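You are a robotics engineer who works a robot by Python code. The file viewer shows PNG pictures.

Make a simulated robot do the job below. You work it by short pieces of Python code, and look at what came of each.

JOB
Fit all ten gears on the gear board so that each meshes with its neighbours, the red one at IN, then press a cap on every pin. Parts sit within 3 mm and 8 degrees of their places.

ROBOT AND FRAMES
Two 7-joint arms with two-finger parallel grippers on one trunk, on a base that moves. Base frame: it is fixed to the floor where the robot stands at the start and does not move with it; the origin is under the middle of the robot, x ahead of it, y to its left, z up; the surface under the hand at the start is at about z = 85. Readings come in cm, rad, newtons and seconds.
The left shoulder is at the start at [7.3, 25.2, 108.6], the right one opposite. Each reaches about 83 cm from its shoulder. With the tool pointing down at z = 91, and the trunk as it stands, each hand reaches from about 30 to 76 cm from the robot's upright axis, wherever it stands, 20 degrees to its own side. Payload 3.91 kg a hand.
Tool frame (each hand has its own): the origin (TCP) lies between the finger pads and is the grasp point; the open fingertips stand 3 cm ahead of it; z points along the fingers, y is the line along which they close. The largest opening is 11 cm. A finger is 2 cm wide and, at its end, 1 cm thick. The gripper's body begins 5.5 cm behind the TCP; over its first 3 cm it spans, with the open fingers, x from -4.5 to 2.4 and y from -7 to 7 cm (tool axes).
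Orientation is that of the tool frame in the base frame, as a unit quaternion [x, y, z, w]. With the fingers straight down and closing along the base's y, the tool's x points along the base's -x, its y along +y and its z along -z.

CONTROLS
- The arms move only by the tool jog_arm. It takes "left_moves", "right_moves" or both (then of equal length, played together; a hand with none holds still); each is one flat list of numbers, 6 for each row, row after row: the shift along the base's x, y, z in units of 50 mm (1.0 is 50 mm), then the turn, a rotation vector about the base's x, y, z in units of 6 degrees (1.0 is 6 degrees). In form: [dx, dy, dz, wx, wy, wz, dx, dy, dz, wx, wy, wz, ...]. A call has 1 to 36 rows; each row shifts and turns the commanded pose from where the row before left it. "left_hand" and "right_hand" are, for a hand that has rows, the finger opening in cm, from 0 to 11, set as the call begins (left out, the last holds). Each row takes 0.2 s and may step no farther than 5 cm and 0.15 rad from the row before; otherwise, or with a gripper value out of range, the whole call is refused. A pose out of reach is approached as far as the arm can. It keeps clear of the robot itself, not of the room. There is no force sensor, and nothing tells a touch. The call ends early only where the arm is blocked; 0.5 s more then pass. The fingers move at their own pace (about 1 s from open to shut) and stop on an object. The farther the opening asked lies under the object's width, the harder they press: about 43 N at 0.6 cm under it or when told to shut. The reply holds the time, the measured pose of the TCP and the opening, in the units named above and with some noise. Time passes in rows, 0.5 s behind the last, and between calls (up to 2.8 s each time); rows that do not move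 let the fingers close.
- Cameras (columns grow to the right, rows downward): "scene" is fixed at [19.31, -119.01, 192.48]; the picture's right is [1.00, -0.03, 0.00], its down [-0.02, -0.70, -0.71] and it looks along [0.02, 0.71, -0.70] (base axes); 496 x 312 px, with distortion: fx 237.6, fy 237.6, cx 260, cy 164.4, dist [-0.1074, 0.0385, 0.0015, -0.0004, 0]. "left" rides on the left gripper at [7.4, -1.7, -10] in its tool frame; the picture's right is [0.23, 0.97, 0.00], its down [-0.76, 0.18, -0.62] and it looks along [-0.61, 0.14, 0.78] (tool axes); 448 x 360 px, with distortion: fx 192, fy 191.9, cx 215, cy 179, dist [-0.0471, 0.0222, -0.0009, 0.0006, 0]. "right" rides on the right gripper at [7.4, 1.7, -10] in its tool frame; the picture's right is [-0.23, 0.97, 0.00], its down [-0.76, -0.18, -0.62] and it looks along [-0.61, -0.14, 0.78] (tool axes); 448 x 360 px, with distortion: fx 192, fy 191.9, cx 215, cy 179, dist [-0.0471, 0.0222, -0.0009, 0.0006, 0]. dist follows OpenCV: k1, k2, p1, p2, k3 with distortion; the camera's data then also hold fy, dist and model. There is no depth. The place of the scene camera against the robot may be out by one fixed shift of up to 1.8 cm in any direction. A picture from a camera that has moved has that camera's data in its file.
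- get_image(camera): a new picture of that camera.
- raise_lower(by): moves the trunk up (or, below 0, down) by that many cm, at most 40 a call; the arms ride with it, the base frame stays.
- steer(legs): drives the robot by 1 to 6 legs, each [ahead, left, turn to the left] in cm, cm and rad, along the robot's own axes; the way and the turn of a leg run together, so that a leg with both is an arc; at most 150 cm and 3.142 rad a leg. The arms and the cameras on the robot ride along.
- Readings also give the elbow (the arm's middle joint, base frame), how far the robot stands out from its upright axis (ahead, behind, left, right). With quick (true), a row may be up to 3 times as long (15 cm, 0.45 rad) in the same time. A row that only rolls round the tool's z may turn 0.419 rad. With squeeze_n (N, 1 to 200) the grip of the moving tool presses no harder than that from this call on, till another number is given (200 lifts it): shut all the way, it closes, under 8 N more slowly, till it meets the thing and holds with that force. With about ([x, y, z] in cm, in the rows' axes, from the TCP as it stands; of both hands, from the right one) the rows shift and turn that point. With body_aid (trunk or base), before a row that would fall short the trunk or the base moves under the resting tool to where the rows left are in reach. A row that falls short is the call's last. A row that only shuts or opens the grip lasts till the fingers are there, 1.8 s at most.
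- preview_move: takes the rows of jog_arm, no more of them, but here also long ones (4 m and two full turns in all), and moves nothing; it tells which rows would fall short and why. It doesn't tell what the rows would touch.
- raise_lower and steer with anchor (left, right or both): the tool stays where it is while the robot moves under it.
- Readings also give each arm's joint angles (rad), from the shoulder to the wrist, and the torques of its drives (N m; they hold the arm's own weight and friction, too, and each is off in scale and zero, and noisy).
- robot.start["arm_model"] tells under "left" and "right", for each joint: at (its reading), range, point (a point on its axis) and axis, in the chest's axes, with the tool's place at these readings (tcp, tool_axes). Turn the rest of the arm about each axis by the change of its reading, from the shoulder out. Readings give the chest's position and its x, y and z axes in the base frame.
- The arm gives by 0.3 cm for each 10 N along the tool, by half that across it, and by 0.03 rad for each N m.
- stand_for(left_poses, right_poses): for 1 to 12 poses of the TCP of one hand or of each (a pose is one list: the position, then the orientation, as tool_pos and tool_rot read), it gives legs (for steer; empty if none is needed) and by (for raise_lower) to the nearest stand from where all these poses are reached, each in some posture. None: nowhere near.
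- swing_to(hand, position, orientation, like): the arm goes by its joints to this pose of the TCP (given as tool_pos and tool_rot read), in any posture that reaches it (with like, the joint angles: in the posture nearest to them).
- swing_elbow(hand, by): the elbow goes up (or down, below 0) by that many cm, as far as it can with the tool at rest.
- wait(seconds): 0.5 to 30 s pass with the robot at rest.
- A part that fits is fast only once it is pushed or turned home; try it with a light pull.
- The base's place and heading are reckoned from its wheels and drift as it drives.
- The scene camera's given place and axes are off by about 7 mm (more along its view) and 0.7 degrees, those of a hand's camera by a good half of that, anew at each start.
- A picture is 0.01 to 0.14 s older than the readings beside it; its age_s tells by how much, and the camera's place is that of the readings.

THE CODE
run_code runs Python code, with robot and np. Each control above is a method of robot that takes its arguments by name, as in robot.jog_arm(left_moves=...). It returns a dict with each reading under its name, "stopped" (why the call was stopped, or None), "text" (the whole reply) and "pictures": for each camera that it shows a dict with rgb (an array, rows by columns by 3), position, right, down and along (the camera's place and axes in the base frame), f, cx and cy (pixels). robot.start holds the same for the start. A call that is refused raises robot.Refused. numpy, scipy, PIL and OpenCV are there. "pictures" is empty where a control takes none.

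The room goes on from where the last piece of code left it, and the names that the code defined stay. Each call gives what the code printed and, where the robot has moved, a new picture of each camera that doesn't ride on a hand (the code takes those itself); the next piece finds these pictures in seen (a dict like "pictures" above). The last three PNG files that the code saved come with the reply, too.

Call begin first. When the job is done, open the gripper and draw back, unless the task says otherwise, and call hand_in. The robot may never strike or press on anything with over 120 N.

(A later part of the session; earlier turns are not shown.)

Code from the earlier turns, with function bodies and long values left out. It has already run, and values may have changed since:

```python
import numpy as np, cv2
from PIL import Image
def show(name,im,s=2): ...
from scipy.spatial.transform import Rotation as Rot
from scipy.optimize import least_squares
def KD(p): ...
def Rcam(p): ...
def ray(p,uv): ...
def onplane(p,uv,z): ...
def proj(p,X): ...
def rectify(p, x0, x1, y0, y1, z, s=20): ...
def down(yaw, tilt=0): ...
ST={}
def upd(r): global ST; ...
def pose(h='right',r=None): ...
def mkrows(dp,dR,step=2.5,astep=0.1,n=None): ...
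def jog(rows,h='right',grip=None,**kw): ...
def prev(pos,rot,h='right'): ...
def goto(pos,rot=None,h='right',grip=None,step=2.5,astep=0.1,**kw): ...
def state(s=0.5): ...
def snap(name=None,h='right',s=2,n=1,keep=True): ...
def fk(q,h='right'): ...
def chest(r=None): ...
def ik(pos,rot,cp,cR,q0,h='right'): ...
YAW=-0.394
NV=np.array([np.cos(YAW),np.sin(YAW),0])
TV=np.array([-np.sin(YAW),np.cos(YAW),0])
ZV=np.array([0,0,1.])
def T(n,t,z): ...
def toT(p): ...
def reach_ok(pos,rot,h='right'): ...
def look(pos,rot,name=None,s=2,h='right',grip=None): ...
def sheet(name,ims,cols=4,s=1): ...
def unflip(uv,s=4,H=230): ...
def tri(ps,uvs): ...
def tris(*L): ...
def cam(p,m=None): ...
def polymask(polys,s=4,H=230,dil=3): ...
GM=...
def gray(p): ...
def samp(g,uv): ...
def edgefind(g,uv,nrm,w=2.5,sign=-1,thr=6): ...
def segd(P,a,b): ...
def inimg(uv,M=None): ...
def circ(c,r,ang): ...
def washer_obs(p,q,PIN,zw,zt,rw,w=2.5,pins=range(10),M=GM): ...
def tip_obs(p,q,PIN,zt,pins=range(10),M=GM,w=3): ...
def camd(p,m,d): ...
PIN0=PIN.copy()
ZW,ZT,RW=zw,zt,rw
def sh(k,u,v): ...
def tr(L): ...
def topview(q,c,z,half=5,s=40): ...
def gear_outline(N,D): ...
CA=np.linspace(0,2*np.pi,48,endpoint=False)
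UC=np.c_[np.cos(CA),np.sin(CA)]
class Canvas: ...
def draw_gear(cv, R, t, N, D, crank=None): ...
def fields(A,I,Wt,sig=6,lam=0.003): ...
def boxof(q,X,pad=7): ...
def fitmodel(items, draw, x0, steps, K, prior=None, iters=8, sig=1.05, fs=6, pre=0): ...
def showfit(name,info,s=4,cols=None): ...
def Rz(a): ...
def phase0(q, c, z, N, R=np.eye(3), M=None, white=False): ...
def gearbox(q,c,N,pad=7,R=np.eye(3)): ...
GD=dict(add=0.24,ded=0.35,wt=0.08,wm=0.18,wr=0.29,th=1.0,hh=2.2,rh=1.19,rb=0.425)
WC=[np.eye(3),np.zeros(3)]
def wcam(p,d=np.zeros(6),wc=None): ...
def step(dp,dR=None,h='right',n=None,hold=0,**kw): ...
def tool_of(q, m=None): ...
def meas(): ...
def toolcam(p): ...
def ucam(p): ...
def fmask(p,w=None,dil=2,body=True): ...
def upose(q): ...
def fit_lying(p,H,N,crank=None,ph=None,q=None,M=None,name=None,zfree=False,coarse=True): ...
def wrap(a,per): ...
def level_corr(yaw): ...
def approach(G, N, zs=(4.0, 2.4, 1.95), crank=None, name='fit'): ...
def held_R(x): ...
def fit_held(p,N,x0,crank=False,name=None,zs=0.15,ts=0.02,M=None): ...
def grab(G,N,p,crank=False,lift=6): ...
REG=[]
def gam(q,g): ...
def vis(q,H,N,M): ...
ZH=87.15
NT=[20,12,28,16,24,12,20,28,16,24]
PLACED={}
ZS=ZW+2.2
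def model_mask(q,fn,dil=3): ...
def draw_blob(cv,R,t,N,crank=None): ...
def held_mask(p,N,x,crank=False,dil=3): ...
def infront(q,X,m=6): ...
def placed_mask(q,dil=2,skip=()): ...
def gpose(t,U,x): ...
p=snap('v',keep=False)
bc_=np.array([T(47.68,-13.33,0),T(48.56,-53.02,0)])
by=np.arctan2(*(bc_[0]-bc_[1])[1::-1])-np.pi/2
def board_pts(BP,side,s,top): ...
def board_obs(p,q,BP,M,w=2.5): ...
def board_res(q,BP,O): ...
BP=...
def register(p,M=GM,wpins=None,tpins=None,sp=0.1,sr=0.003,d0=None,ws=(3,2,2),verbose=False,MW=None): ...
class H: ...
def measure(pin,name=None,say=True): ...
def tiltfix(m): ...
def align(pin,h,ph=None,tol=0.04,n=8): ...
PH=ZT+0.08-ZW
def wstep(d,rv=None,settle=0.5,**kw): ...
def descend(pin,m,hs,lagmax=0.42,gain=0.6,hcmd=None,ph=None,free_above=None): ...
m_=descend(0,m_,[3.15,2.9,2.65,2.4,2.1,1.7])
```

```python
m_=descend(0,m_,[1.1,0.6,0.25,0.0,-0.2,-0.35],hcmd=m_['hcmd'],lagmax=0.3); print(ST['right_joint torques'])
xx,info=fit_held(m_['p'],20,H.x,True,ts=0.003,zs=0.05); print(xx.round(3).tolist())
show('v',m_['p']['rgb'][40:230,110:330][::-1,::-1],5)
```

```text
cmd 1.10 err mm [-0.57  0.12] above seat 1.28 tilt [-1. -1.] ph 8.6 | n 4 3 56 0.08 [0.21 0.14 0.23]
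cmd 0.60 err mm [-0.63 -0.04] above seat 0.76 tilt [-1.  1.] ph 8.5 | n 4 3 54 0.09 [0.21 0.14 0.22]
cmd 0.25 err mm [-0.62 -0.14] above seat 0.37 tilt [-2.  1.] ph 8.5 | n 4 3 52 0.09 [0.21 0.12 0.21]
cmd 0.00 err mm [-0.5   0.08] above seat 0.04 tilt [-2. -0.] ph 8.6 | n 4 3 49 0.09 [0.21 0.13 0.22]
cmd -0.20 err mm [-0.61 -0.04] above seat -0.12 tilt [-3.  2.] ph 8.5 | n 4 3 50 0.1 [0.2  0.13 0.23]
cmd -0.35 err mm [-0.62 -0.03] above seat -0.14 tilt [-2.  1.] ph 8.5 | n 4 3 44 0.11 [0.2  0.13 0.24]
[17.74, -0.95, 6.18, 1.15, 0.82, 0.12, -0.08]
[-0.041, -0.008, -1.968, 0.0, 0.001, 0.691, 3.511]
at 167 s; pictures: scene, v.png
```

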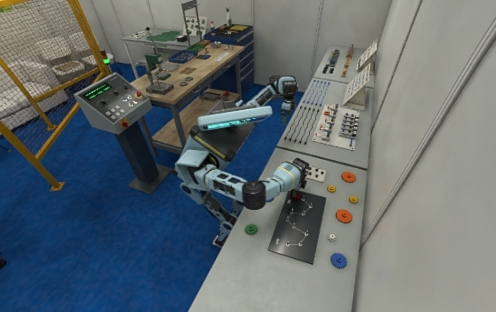

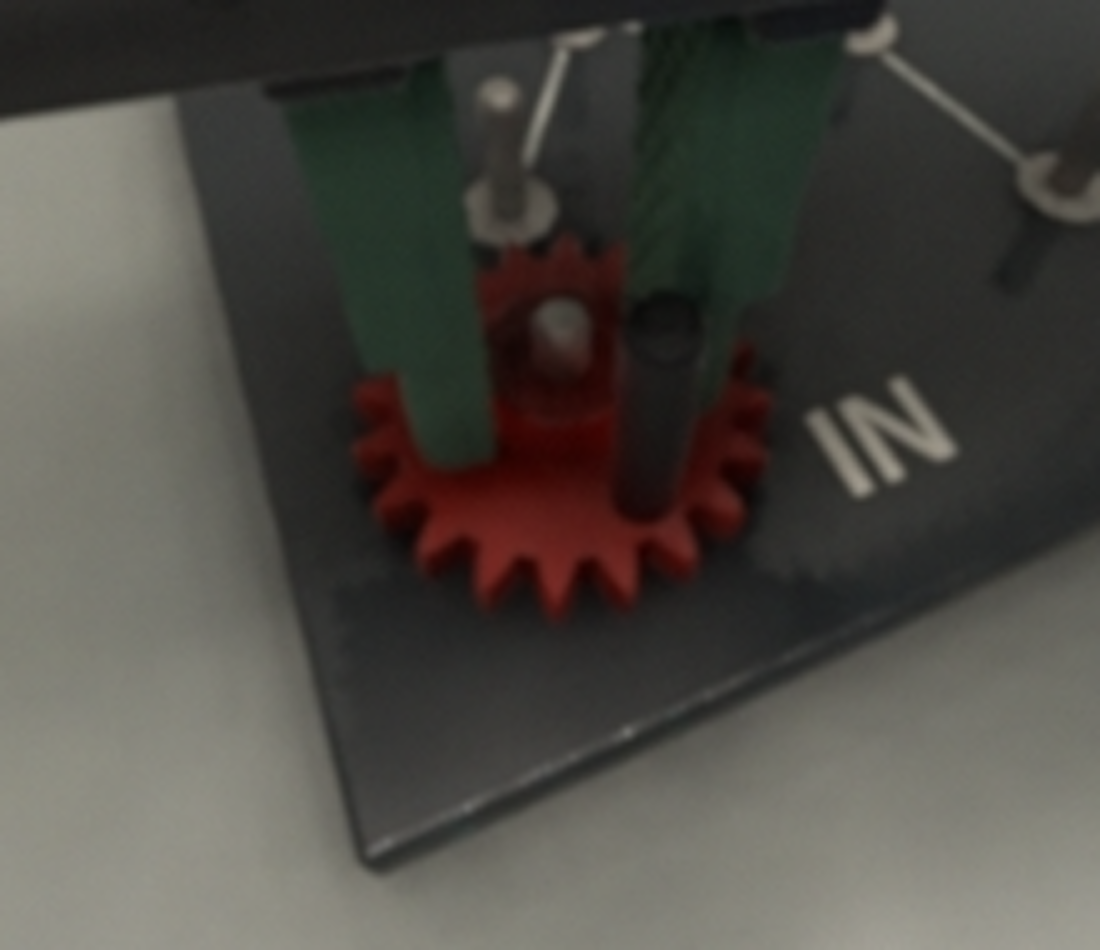

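```python
def release(m,up=6.0,g=3.6):
    wstep([0,0,max(0,m['h']-m['hcmd']-0.05)],settle=0)
    step([0,0,0],hold=4,grip=g)
    step([0,0,2.0],n=2); step([0,0,up-2.0],n=2); state(0.5)
def draw_seated(cv,R,t,N,D,crank,pin,capped=False):
    draw_gear(cv,R,t,N,D,crank)
    cv.prism(np.eye(3),np.r_[PIN0[pin],0],UC*0.38,t[2],ZT,5,5,True)
def others_mask(q,i):
    def fn(cv):
        for j,g in PLACED.items():
            if j!=i and infront(q,np.r_[PIN0[j],ZS]): draw_blob(cv,np.eye(3),np.r_[PIN0[j],ZS],NT[j],g.get('crank'))
    return model_mask(q,fn,0)
def fit_seated(p,q,i,M,name=None,free=False,find=False):
    g=PLACED[i]; cr='crank' in g; N=NT[i]; c=np.r_[PIN0[i],ZS]; M=M|others_mask(q,i)
    ph=g['ph']
    if find: ph=ph+wrap(phase0(q,c,-1.2,N,M=M)[0]-ph,2*np.pi/N)
    def dr(cv,x,j): draw_seated(cv,Rot.from_rotvec([x[5],x[6],0]).as_matrix()@Rz(x[3]),x[:3],N,GD,x[4]-x[3] if cr else None,i)
    x,info=fitmodel([(q,gearbox(q,c,N),M)],dr,np.r_[c,ph,g.get('crank',0),0,0],[.03*free,.03*free,.06,.01,.02*cr,0,0],6+cr,iters=10)
    if name: showfit(name,info,4)
    return x,info
def check(i,name='fit',M=None):
    p=snap('v',keep=False); M=fmask(p) if M is None else M; d,info=register(p,M); q=wcam(p,d)
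    x,info=fit_seated(p,q,i,M,name,find=True)
    print('gear',i,'z off %.2f'%(x[2]-ZS),'phase %.1f (was %.1f)'%(np.degrees(x[3]),np.degrees(PLACED[i]['ph'])),info['cost'].round(1))
    PLACED[i]['ph']=x[3]
    if 'crank' in PLACED[i]: PLACED[i]['crank']=x[4]
    return p,q
PLACED[0]=dict(ph=m_['ph'],crank=m_['ph']+H.x[6]-H.x[5])
release(m_)
goto(np.r_[PIN0[0],97]+4*NV,down(YAW)); state(0.5)
p,q=check(0)
```

```text
gear 0 z off -0.13 phase 8.8 (was 8.5) [14.7]
at 172 s; pictures: scene, v.png, fit.png
```

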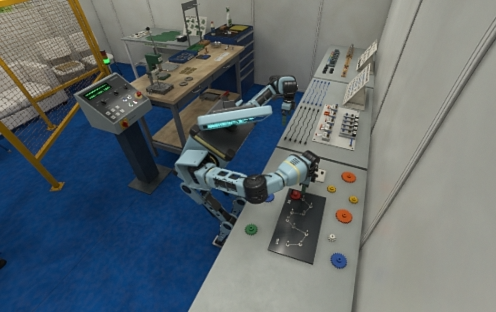

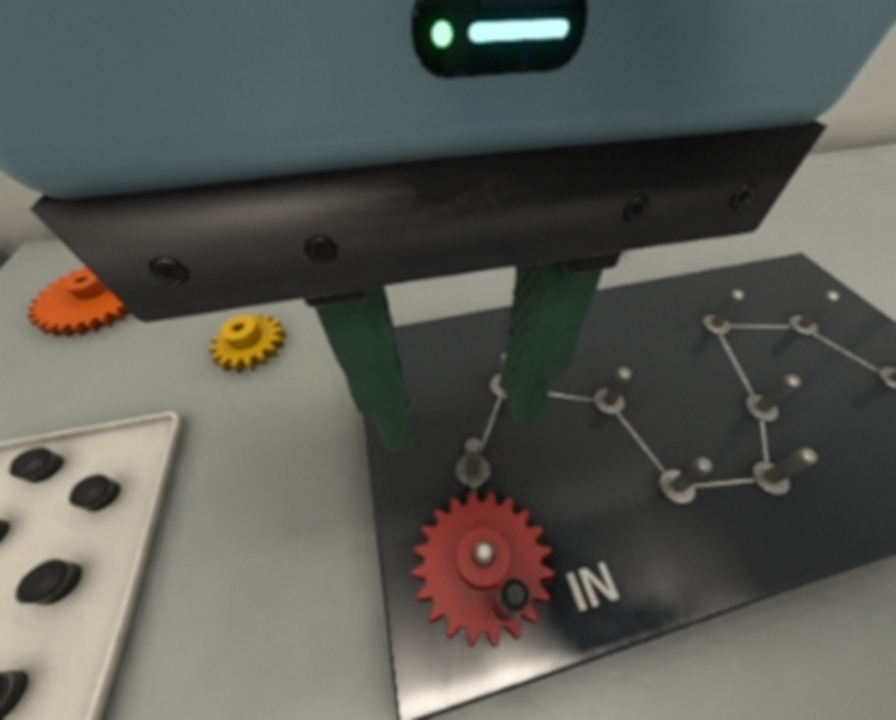

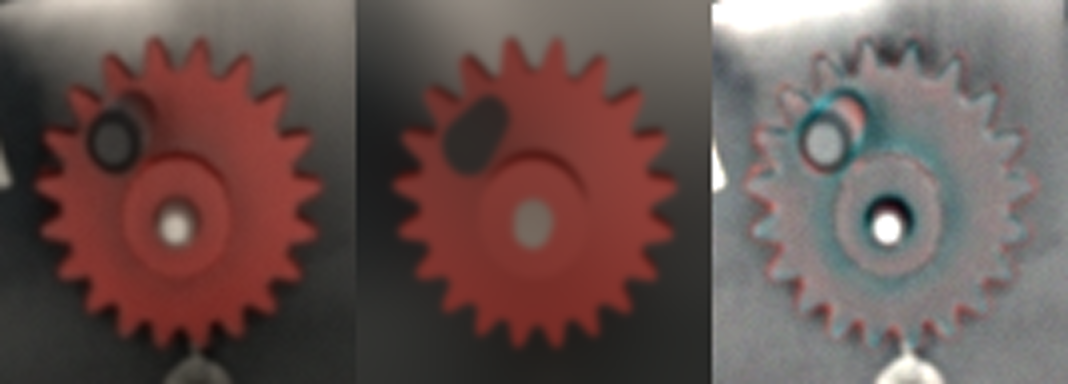

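```python
ZS=88.6; ZB=86.4; PH=ZT+0.08-ZB; ZTR=98.0
def measure(pin,name=None,say=True):
    p=snap(name,keep=False); p['wc']=[WC[0].copy(),WC[1].copy()]
    d,info=register(p,fmask(p)|H.mask); q=wcam(p,d); t,U=upose(q); B,R=gpose(t,U,H.x)
    m=dict(p=p,q=q,t=t,U=U,B=B,R=R,e=PIN0[pin]-B[:2],h=B[2]-ZB,ph=np.arctan2(R[1,0],R[0,0]),info=info,d=d)
    if say: print('err mm',(toT(np.r_[m['e'],0])[:2]*10).round(2),'above seat %.2f'%m['h'],'tilt',(toT(R[:,2])[:2]*1000).round(0),'ph %.1f'%np.degrees(m['ph']),'| n',info['nw'],info['nt'],info['nb'],info['med'],info['sd'])
    return m
def toread(X): return WC[0].T@(np.array(X,float)-WC[1])
def rdown(yaw,tl=0): return Rot.from_matrix(WC[0].T)*down(yaw,tl)
def wgoto(X,yaw,tl=0,grip=None,settle=0.5):
    ok,t=reach_ok(toread(X),rdown(yaw,tl))
    if not ok: raise RuntimeError('out of reach %s %s'%(toT(X),t))
    r=goto(toread(X),rdown(yaw,tl),grip=grip)
    if r['stopped']: raise RuntimeError('stopped')
    if settle: state(settle)
def travel(X,yaw,grip=None,tl=0):
    p_,R_=pose()
    if p_[2]<ZTR-0.7: goto(np.r_[p_[:2],ZTR])
    if X[2]>=ZTR-0.7: wgoto(X,yaw,tl,grip)
    else:
        wgoto(np.r_[X[:2],ZTR],yaw,tl,grip,settle=0); wgoto(X,yaw,tl)
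def approach(G,N,zs=(4.0,2.45,2.0),name='fit'):
    for zz in zs:
        p=snap(keep=False); q=wcam(p)
        G,info=fit_lying(p,G[:3],N,None,ph=G[3],q=q,coarse=False)
        t,U=upose(q); zt_=(t[2]+pose()[0][2])/2
        d=np.r_[G[:2]-t[:2],G[2]+zz-zt_]
        print('rel',(U.T@(G[:3]-t)).round(2),'z',round(zt_,2),'cost',info['cost'].round(1),'move',toT(d).round(2))
        if np.linalg.norm(d[:2])>0.8 and zz<3: raise RuntimeError('large correction')
        wstep(d)
    p=snap('v',keep=False); q=wcam(p)
    G,info=fit_lying(p,G[:3],N,None,ph=G[3],q=q,coarse=False,name=name)
    t,U=upose(q); print('rel',(U.T@(G[:3]-t)).round(2),'z',round(t[2],2),pose()[0][2],'cost',info['cost'].round(1),'tilt',U[2,:2].round(4))
    return G,p
def hover_gear(Hg,N,yaw):
    travel(np.r_[Hg[:2],95.0],yaw,grip=4.5)
    p=snap('v',keep=False); G,info=fit_lying(p,np.r_[Hg[:2],ZH],N,name='fit0'); print('gear at',toT(G[:3]),'ph',np.degrees(G[3]).round(1),info['cost'])
    return G
def mesh_phase(j,i=None):
    i=j-1 if i is None else i
    al=np.arctan2(*(PIN0[j]-PIN0[i])[::-1]); a=wrap(PLACED[i]['ph']-al,2*np.pi/NT[i])
    return al+np.pi-a*NT[i]/NT[j]+np.pi/NT[j]
G=hover_gear(T(34.55,-11.97,0),12,YAW)
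G,p=approach(G,12)
```

```text
goto err [ 0.4  -0.07 -0.04] [-0.  0.  0.]
gear at [ 34.56 -12.    87.15] ph -8.5 [12.15]
rel [-0.28  0.13 -7.78] z 95.0 cost [12.6] move [-0.29  0.1  -3.85]
rel [-0.01  0.08 -4.1 ] z 91.23 cost [12.3] move [-0.01  0.06 -1.63]
rel [-0.06  0.05 -2.38] z 89.53 cost [11.] move [-0.06  0.04 -0.38]
rel [-0.04 -0.03 -1.95] z 89.1 89.13 cost [13.1] tilt [-0. -0.]
at 180 s; pictures: scene, fit0.png, v.png, fit.png
```

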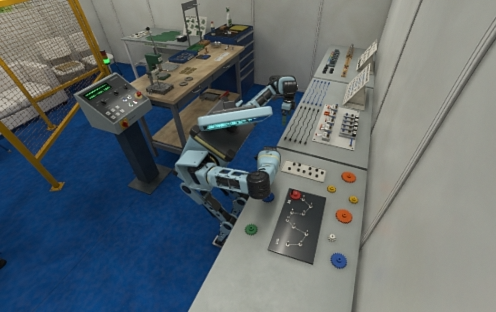

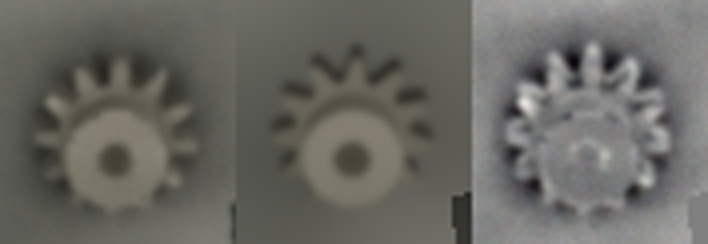

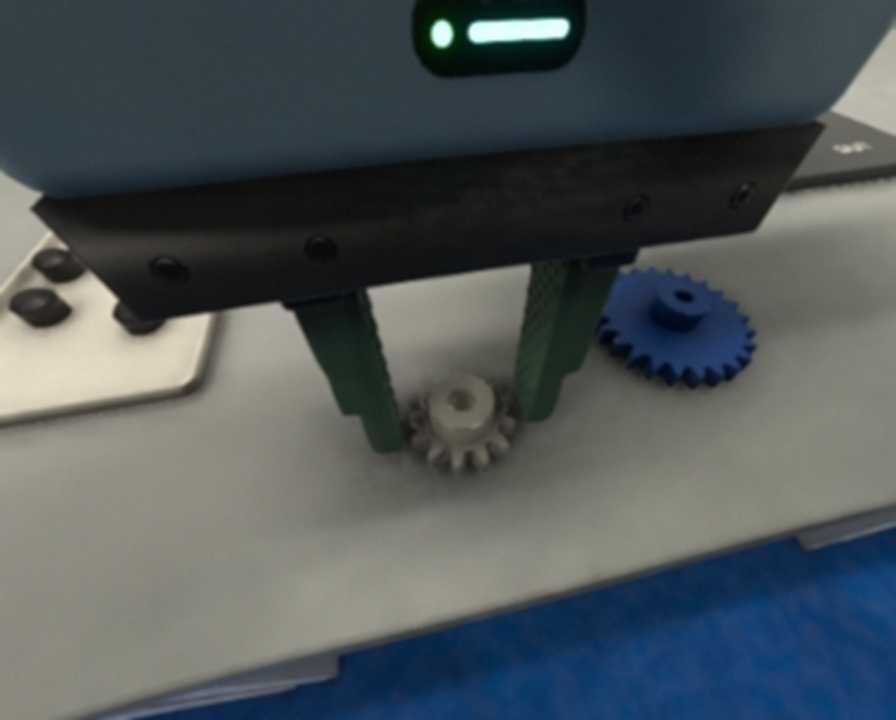

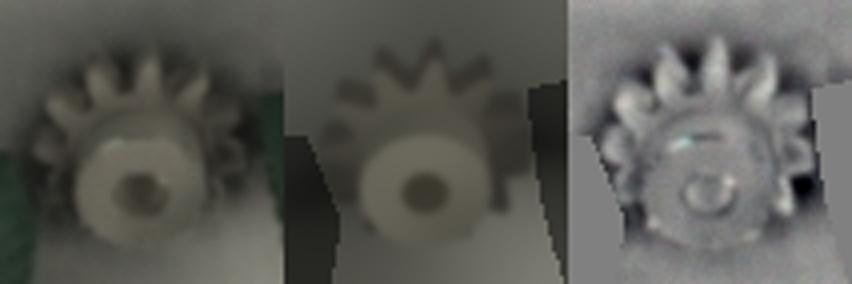

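```python
def grab(G,N,p,lift=6):
    t,U=upose(wcam(p)); r=U.T@(G[:3]-t); yw=np.arctan2(U[1,0],U[0,0])
    zg=0.5*(r[2]+G[2]-pose()[0][2])
    step([0,0,0],hold=5,grip=0); print('grip',ST['right_grip_width'])
    step([0,0,1.5]); step([0,0,lift-1.5],n=3); state(0.5); print('grip',ST['right_grip_width'])
    if not 2.05<ST['right_grip_width']<2.5: raise RuntimeError('grip')
    p=snap('v',keep=False)
    x0=np.r_[r[0],0,zg,0,0,G[3]-yw,0]
    x,info=fit_held(gam(p,1.6),N,x0,False,None,zs=0.005,ts=0.001); print('held',x0.round(3).tolist(),'\n ->',x.round(3).tolist(),info['cost'])
    x2,info=fit_held(gam(p,1.6),N,x,False,None,zs=1,ts=0.02); print(' free',x2.round(3).tolist(),info['cost'])
    H.N=N; H.x=x; H.mask=held_mask(p,N,x); H.zg=zg
    return x
def place_yaw(j,base=0.0):
    want=mesh_phase(j); y=YAW+base
    return y+wrap(want-H.x[5]-y,2*np.pi/NT[j]),want
def over_pin(j,base=0.0):
    y,want=place_yaw(j,base); print('yaw off',np.degrees(y-YAW).round(1))
    travel(np.r_[PIN0[j],ZB+PH+1.6+2.2-H.x[2]],y)
    m=measure(j,'v')
    x,info=fit_held(gam(m['p'],1.6),H.N,H.x,False,'fit',zs=0.005,ts=0.001); print(' board fixed z',x.round(3).tolist(),info['cost'])
    x2,info=fit_held(gam(m['p'],1.6),H.N,x,False,None,zs=1,ts=0.02); print(' board free',x2.round(3).tolist(),info['cost'])
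    return m,want,x
grab(G,12,p)
m_,want,xb=over_pin(1)
```

```text
grip 2.21
grip 2.21
held [-0.041, 0.0, -1.967, 0.0, 0.0, 0.214, 0.0] 
 -> [-0.025, -0.02, -1.97, -0.0, 0.0, 0.242, 0.0] [12.06]
 free [0.352, -0.065, -2.502, -0.02, 0.004, 0.23, 0.0] [11.41]
yaw off -14.6
goto err [ 0.16 -0.33  0.15] [-0.  0. -0.]
err mm [0.79 2.15] above seat 4.66 tilt [ 4. -4.] ph -23.6 | n 8 5 63 0.12 [0.17 0.12 0.15]
 board fixed z [0.028, 0.001, -1.97, 0.0, -0.0, 0.234, 0.0] [15.97]
 board free [-0.268, 0.057, -1.468, -0.009, -0.044, 0.23, 0.0] [15.42]
at 189 s; pictures: scene, v.png, fit.png
```

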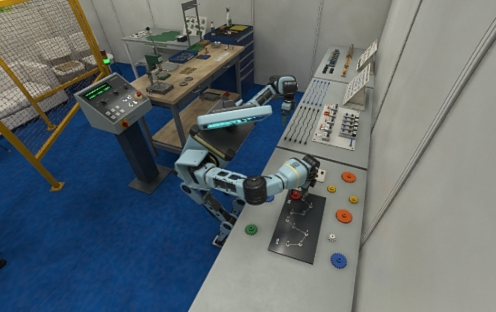

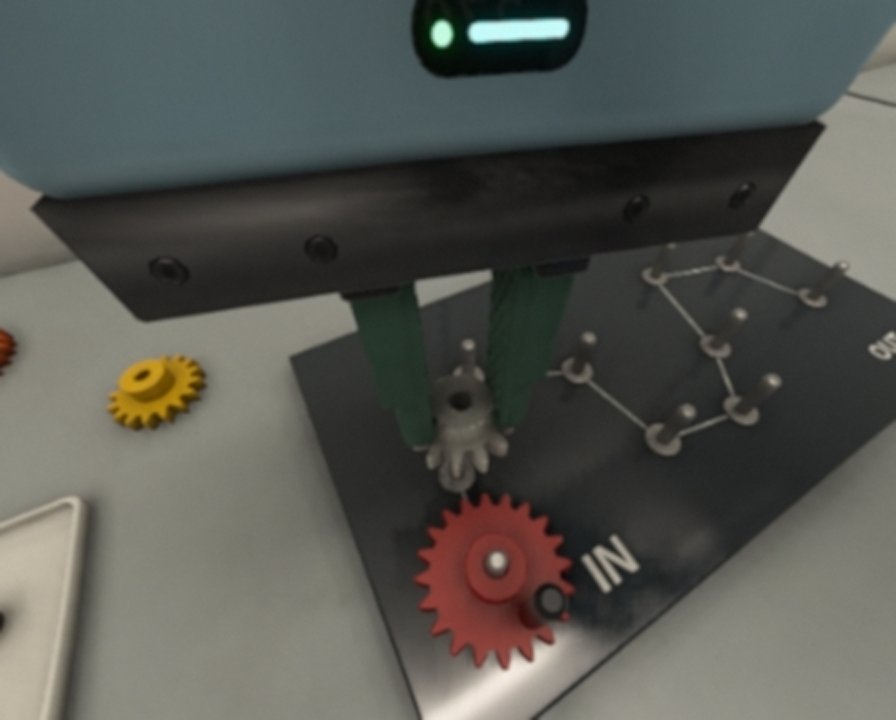

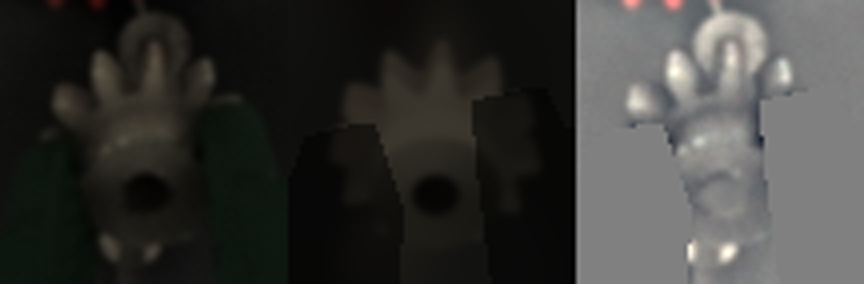

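```python
def align(pin,h,ph=None,tol=0.06,n=6,m=None):
    for k in range(n):
        m=m if (k==0 and m is not None) else measure(pin)
        dz=h-m['h']; tf=tiltfix(m)
        dph=0 if ph is None else wrap(ph-m['ph'],2*np.pi/NT[pin])
        if np.linalg.norm(m['e'])<tol and abs(dz)<0.25 and abs(dph)*0.15*NT[pin]<0.04 and np.linalg.norm(tf)<0.009: break
        g=1.0 if np.linalg.norm(m['e'])>0.25 else 0.65
        wstep(np.r_[g*m['e'],dz if abs(dz)>0.15 else 0],(tf if np.linalg.norm(tf)>0.006 else 0*tf)+dph*ZV)
    else: m=measure(pin)
    return m
def thread(j,want):
    m=align(j,PH+0.6,want)
    m=descend(j,m,[PH+0.3,PH+0.05,PH-0.2,PH-0.5,PH-0.9,1.7,1.3],ph=want,lagmax=0.38)
    return m
def zoom(m,name='v'): show(name,m['p']['rgb'][10:230,90:350][::-1,::-1],4)
def neighbour(m,j):
    p=m['p']; x,info=fit_seated(p,m['q'],j-1,fmask(p)|H.mask,'fit')
    print('neighbour z %.2f phase %.1f (was %.1f)'%(x[2]-ZS,np.degrees(x[3]),np.degrees(PLACED[j-1]['ph'])),info['cost'].round(1))
    return x
H.x=np.array([0.0,-0.015,-1.97,0,0,0.23,0])
m_=thread(1,want); zoom(m_); xn=neighbour(m_,1)
```

```text
err mm [0.56 2.18] above seat 4.66 tilt [ 4. -4.] ph -24.3 | n 8 5 63 0.11 [0.17 0.11 0.14]
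err mm [-0.58  0.98] above seat 3.76 tilt [0. 4.] ph -23.3 | n 7 5 55 0.11 [0.17 0.11 0.14]
err mm [-0.27 -0.02] above seat 3.64 tilt [2. 4.] ph -23.3 | n 7 5 54 0.11 [0.19 0.11 0.14]
cmd 3.37 err mm [-0.24  0.02] above seat 3.43 tilt [3. 4.] ph -23.3 | n 7 5 53 0.1 [0.19 0.11 0.14]
cmd 3.12 err mm [-1.48  0.64] above seat 3.21 tilt [2. 4.] ph -23.2 | n 7 5 51 0.11 [0.19 0.11 0.14]
cmd 2.87 err mm [-0.4   0.55] above seat 2.98 tilt [1. 4.] ph -23.2 | n 6 5 50 0.1 [0.18 0.1  0.13]
cmd 2.57 err mm [-0.17 -0.46] above seat 2.57 tilt [-0.  5.] ph -23.2 | n 6 5 49 0.1 [0.16 0.1  0.13]
cmd 2.17 err mm [-0.29 -0.54] above seat 2.21 tilt [3. 2.] ph -23.3 | n 6 5 49 0.11 [0.17 0.1  0.13]
cmd 1.70 err mm [ 0.01 -0.42] above seat 1.74 tilt [-2.  1.] ph -23.3 | n 6 5 48 0.12 [0.15 0.1  0.13]
cmd 1.30 err mm [-0.23 -0.5 ] above seat 1.36 tilt [3. 0.] ph -23.3 | n 6 5 45 0.13 [0.16 0.1  0.14]
neighbour z 0.06 phase 8.7 (was 8.8) [16.6]
at 198 s; pictures: scene, v.png, fit.png
```

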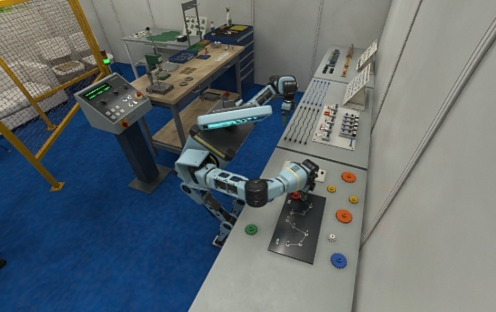

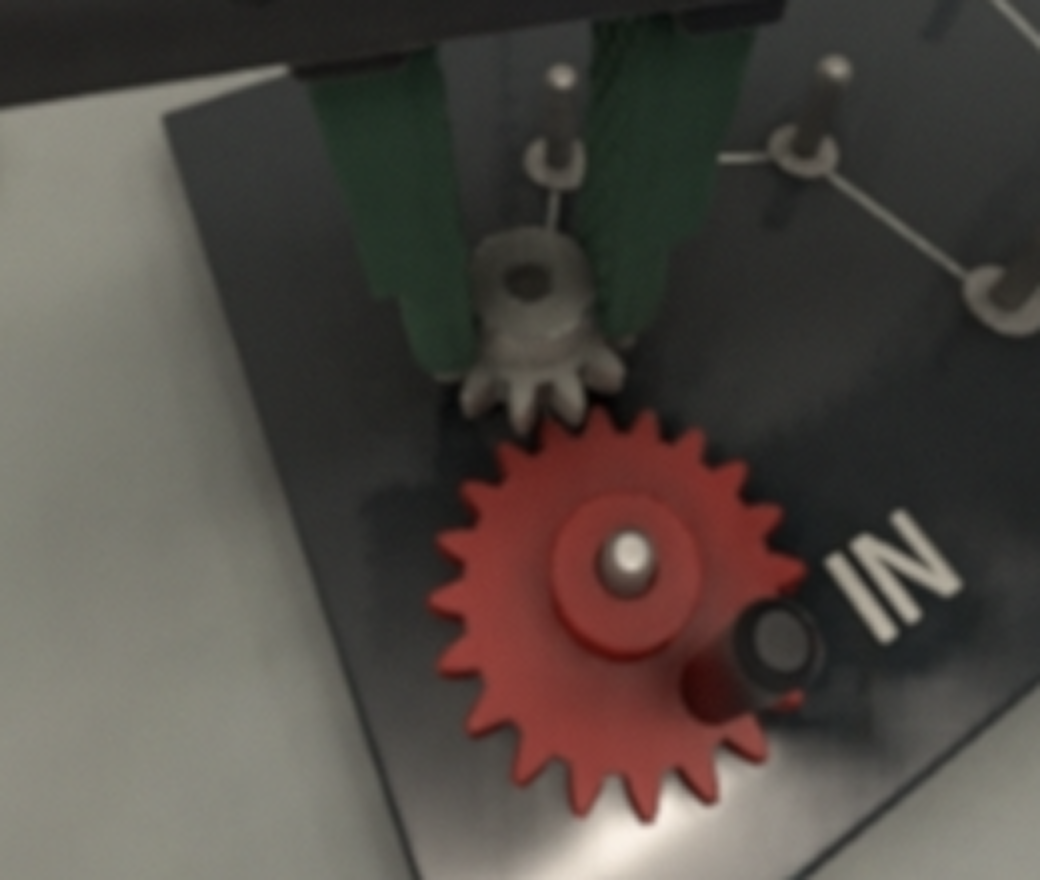

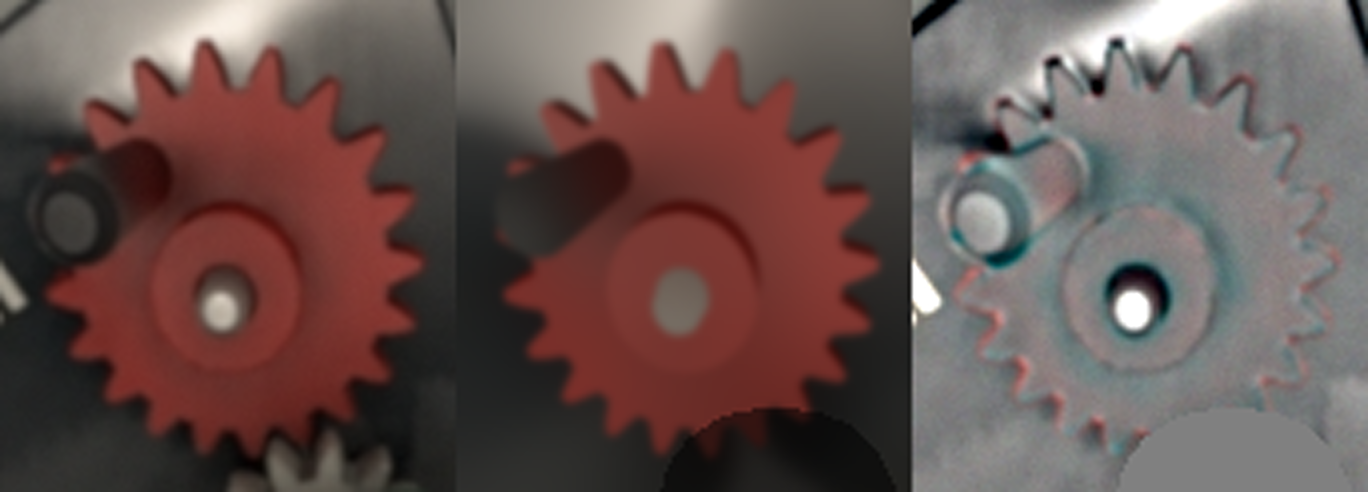

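```python
def seat(j,m):
    m=descend(j,m,[0.95,0.7,0.35,0.05,-0.2],hcmd=m['hcmd'],lagmax=0.38)
    return m
def finish(j,m,off=(4,0),yaw=None):
    if m['h']>0.2: raise RuntimeError('not seated')
    PLACED[j]=dict(ph=m['ph']); release(m)
    travel(np.r_[PIN0[j],ZTR]+off[0]*NV+off[1]*TV,YAW if yaw is None else yaw)
    p,q=check(j)
    if j: print('mesh error deg %.1f'%np.degrees(wrap(PLACED[j]['ph']-mesh_phase(j),2*np.pi/NT[j])))
m_=seat(1,m_); finish(1,m_)
```

```text
cmd 0.95 err mm [-0.12 -0.5 ] above seat 1.04 tilt [ 3. -1.] ph -23.2 | n 6 5 44 0.1 [0.15 0.1  0.13]
cmd 0.70 err mm [-0.14 -0.5 ] above seat 0.83 tilt [ 3. -2.] ph -23.3 | n 5 4 44 0.11 [0.15 0.13 0.16]
cmd 0.35 err mm [-0.34 -0.44] above seat 0.48 tilt [5. 2.] ph -23.3 | n 5 4 42 0.09 [0.14 0.11 0.14]
cmd 0.05 err mm [-0.26 -0.39] above seat 0.17 tilt [ 4. -0.] ph -23.2 | n 5 3 41 0.11 [0.13 0.11 0.14]
cmd -0.20 err mm [-0.26 -0.6 ] above seat 0.10 tilt [ 0. -1.] ph -23.3 | n 5 3 41 0.13 [0.13 0.11 0.15]
gear 1 z off 0.05 phase -23.3 (was -23.3) [22.8]
mesh error deg 0.0
at 209 s; pictures: scene, v.png, fit.png
```

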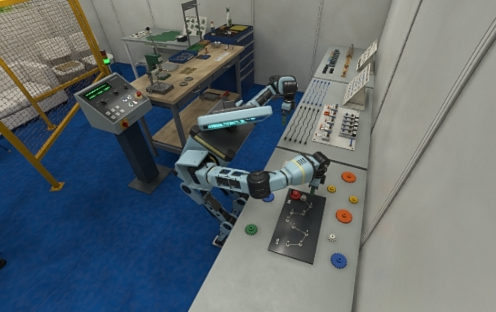

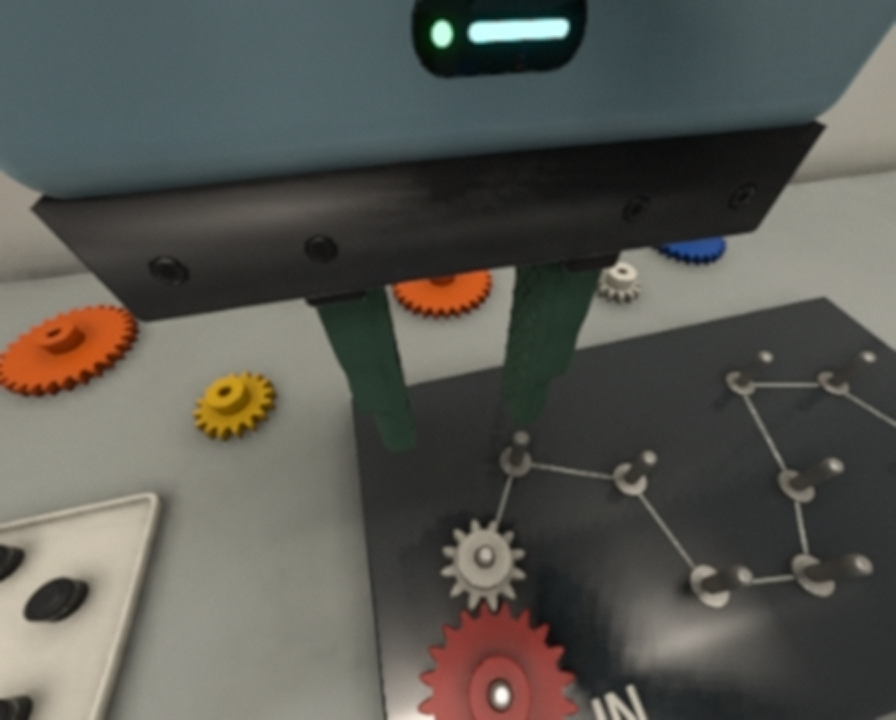

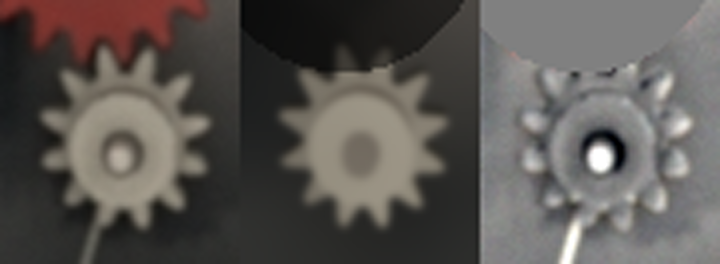

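```python
travel(T(48,-28,102),YAW)
print(prev(T(35,20,113),Rot.from_euler('z',YAW)*Rot.from_euler('x',-0.5)*down(0,0.6),'left'))
goto(T(35,20,113),Rot.from_euler('z',YAW)*Rot.from_euler('x',-0.5)*down(0,0.6),'left'); state(0.5)
vl=snap('v','left',keep=False)
im=cv2.resize(np.asarray(vl['rgb']),None,fx=3,fy=3,interpolation=cv2.INTER_CUBIC)
for n in(0,5,10,15,20,28.8):
    uv=proj(vl,[T(n,t,85) for t in np.arange(-35,5,2.)])*3+1
    cv2.polylines(im,[uv.round().astype(np.int32)],False,(255,0,0),1)
Image.fromarray(im[::-1,::-1]).save('v.png')
```

```text
every row is in reach
at 214 s; pictures: scene, v.png
```

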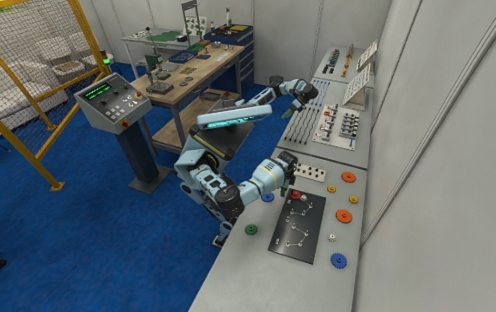

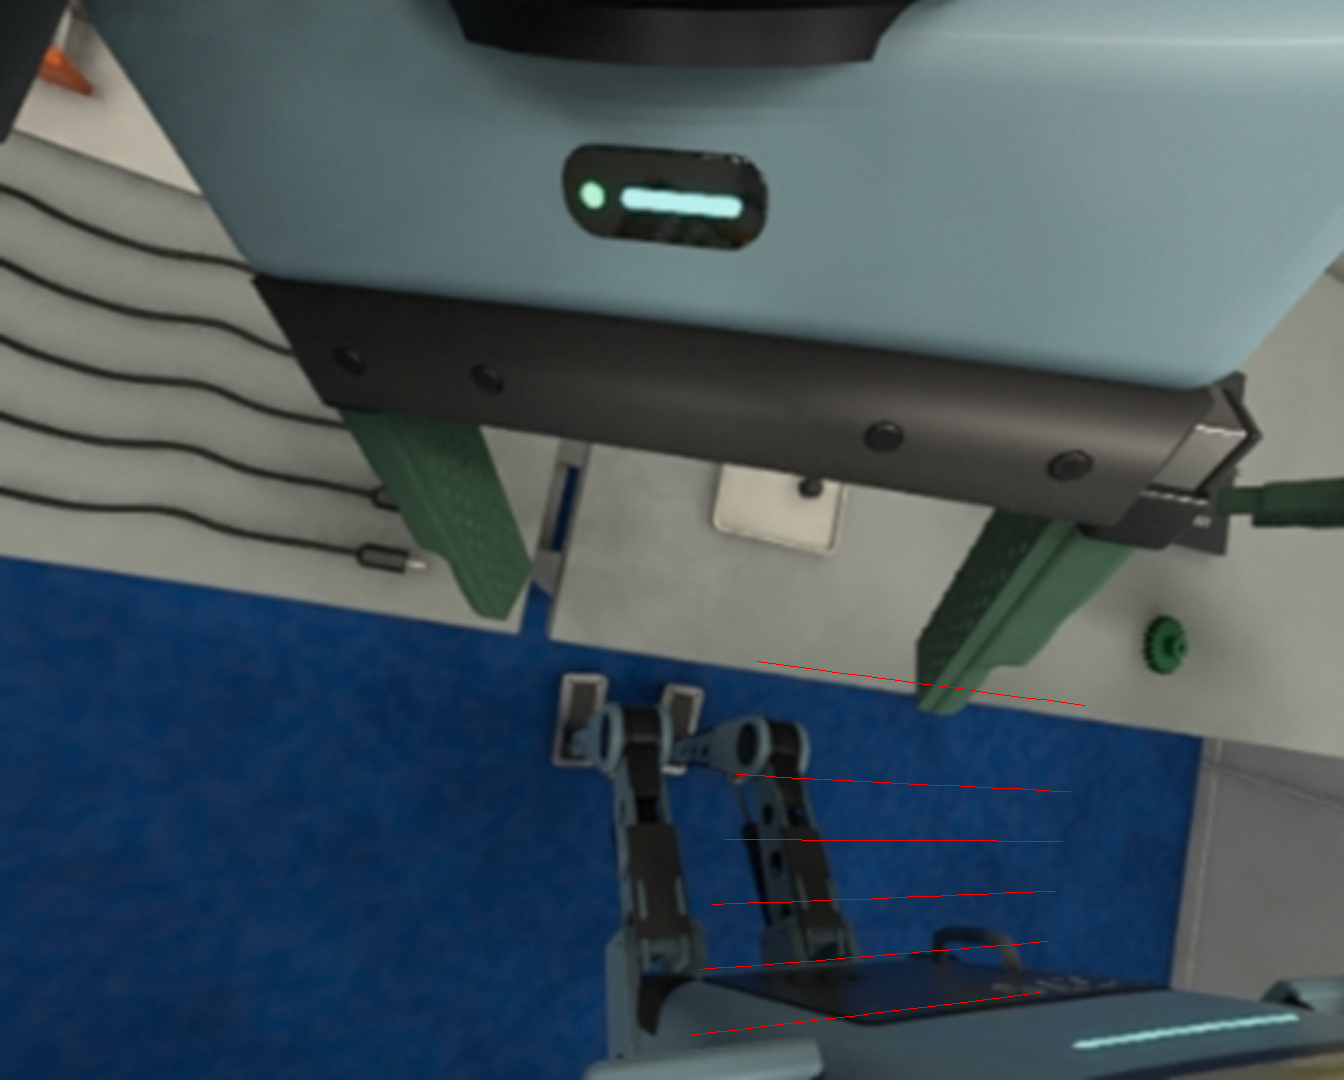

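```python
def basepose():
    b=ST['robot x, y, heading']; X=WC[0]@np.array([b[0],b[1],0])+WC[1]
    return toT(X)[:2], b[2]+np.arctan2(WC[0][1,0],WC[0][0,0])-YAW
def drive(n,t,hd=0.0):
    (n0,t0),h0=basepose(); d=np.array([n-n0,t-t0]); legs=[]
    def loc(h): return [d[0]*np.cos(h)+d[1]*np.sin(h),-d[0]*np.sin(h)+d[1]*np.cos(h),0]
    turn=[[0,0,hd-h0]] if abs(hd-h0)>0.03 else []
    mv=np.linalg.norm(d)>0.8
    legs=([loc(h0)] if mv else [])+turn
    r=upd(robot.steer(legs=[[float(v) for v in l] for l in legs])); print('drive',r['stopped'],basepose()); state(1.0)
    if r['stopped']: raise RuntimeError(r['stopped'])
def overlay(p,q,name='ov',s=3):
    im=cv2.resize(np.asarray(p['rgb']),None,fx=s,fy=s,interpolation=cv2.INTER_CUBIC)
    def line(X,c,closed=True):
        cc=(X-q['position'])@Rcam(q); X=X[(cc[:,2]>4)&(np.hypot(cc[:,0],cc[:,1])<1.8*cc[:,2])]
        if len(X)>1: cv2.polylines(im,[((proj(q,X)+.5)*s*16-8).round().astype(np.int32)],closed,c,1,cv2.LINE_AA,4)
    for i in range(10):
        if i not in PLACED: line(circ(np.r_[PIN0[i],ZW],RW,CA),(0,255,0))
        line(circ(np.r_[PIN0[i],ZT],0.25,CA),(0,255,255))
    for sd in range(4):
        L=BP[4] if sd%2==0 else BP[3]; s_=np.linspace(-L,L,30); line(board_pts(BP,np.full(30,sd),s_,np.full(30,True)),(255,255,0),False)
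    Image.fromarray(im[:230*s][::-1,::-1]).save(name+'.png')
def rereg(views):
    global WC
    for k,(X,yw) in enumerate(views):
        travel(X,yw); p=snap(keep=False); M=fmask(p)|(H.mask if H.N else 0)
        d,info=register(p,M,sp=0.8,sr=0.004,ws=(9,6,4,3,2,2) if k==0 else (3,2,2),verbose=True)
        q=wcam(p,d); t1,U1=upose(q); t0,U0=upose(wcam(p)); t0=0.5*(t0+WC[0]@pose()[0]+WC[1])
        dy=np.arctan2((U1@U0.T)[1,0],(U1@U0.T)[0,0]); f=1/(k+1); Rn=Rz(dy*f); dt=(t1-t0)*f; dt[2]=0
        WC=[Rn@WC[0],Rn@(WC[1]-t0)+t0+dt]
    print('WC yaw',np.arctan2(WC[0][1,0],WC[0][0,0]).round(4),'shift at board',toT(WC[0]@T(58,-30,0)+WC[1]-T(58,-30,0)))
    overlay(p,q)
H.N=0
goto(T(33,20,115),down(YAW),'left')
travel(T(42,-26,99),YAW)
drive(14,-12)
rereg([(T(57,-27,99),YAW),(T(60,-25,98),YAW)])
```

```text
drive None (array([ 14.17, -12.02]), np.float64(0.0010000000000000009))
reg [2.3  2.21 0.41] [-0.   1.4  3.5] {'nw': 8, 'ne': 100, 'nt': 6, 'nb': 67, 'med': 0.08, 'sd': array([0.19, 0.14, 0.1 ])}
reg [ 0.23 -0.6   0.7 ] [-0.2  0.8 -2.2] {'nw': 8, 'ne': 109, 'nt': 6, 'nb': 50, 'med': 0.1, 'sd': array([0.18, 0.12, 0.1 ])}
WC yaw 0.0024 shift at board [0.24 0.15 0.  ]
at 223 s; pictures: scene, ov.png
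```

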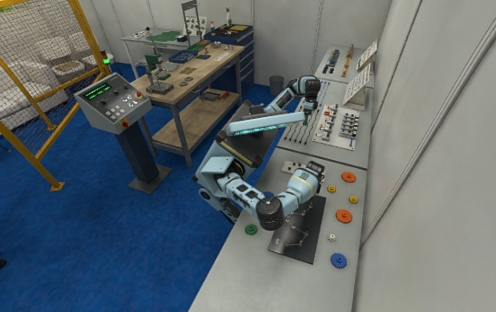

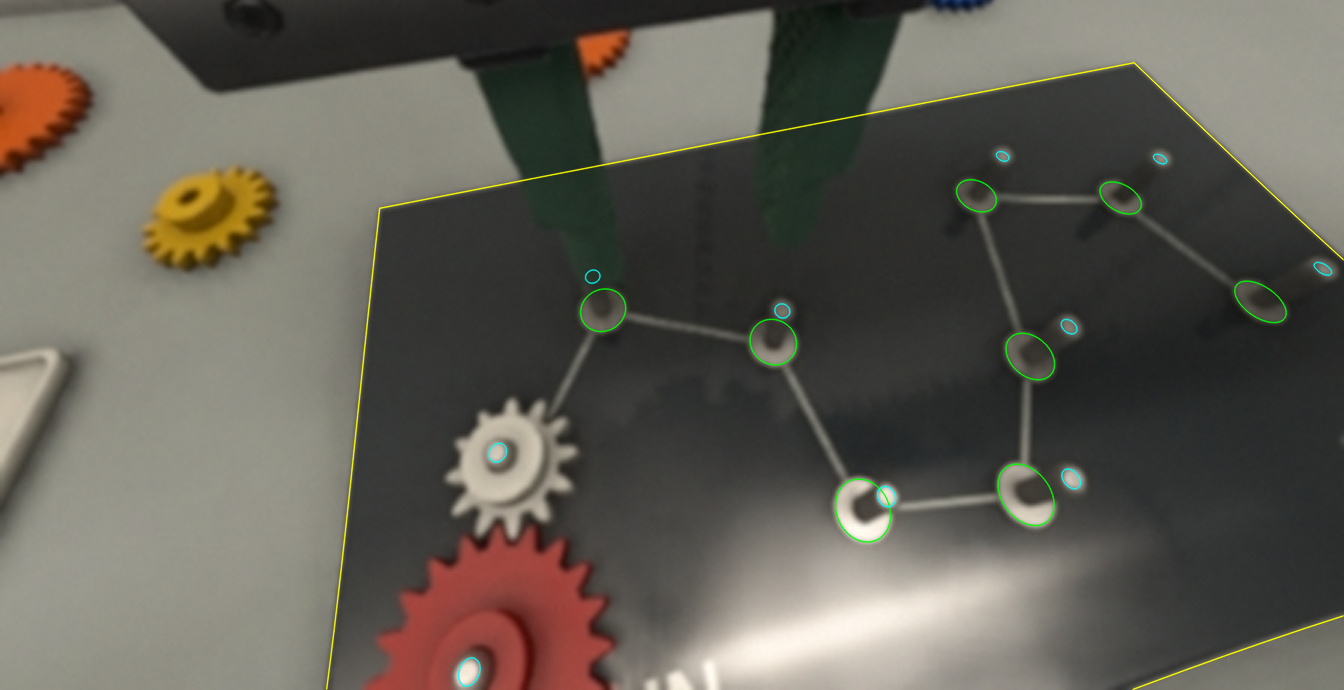

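```python
FVW=[]
for X,yw in[(T(73,-21,98),YAW),(T(73,-40,98),YAW),(T(73,-5,98),YAW+0.2)]:
    travel(X,yw); p=snap(); p['wc']=[WC[0].copy(),WC[1].copy()]; FVW.append(p)
sheet('v',[p['rgb'][:300][::-1,::-1] for p in FVW],2,2)
GUESS=dict(orange2=(80.1,-21.0,28),yellow1=(71.3,-4.3,16),white2=(76.8,-36.2,12),orange1=(79.3,8.8,28),yellow2=(83.8,-8,16),blue2=(81.6,-46.6,24))
ims=[]
for k,vi in[('orange2',0),('yellow1',2),('white2',1),('orange1',2),('yellow2',2),('blue2',1)]:
    n,t,N=GUESS[k]; ims.append(topview(wcam(FVW[vi]),T(n,t,0),85.95,6,30))
sheet('a',ims,3)
```

```text
goto err [-0.17  0.2  -0.18] [-0. -0.  0.]
goto err [0.22 0.02 0.42] [ 0. -0.  0.]
at 232 s; pictures: scene, v.png, a.png
```

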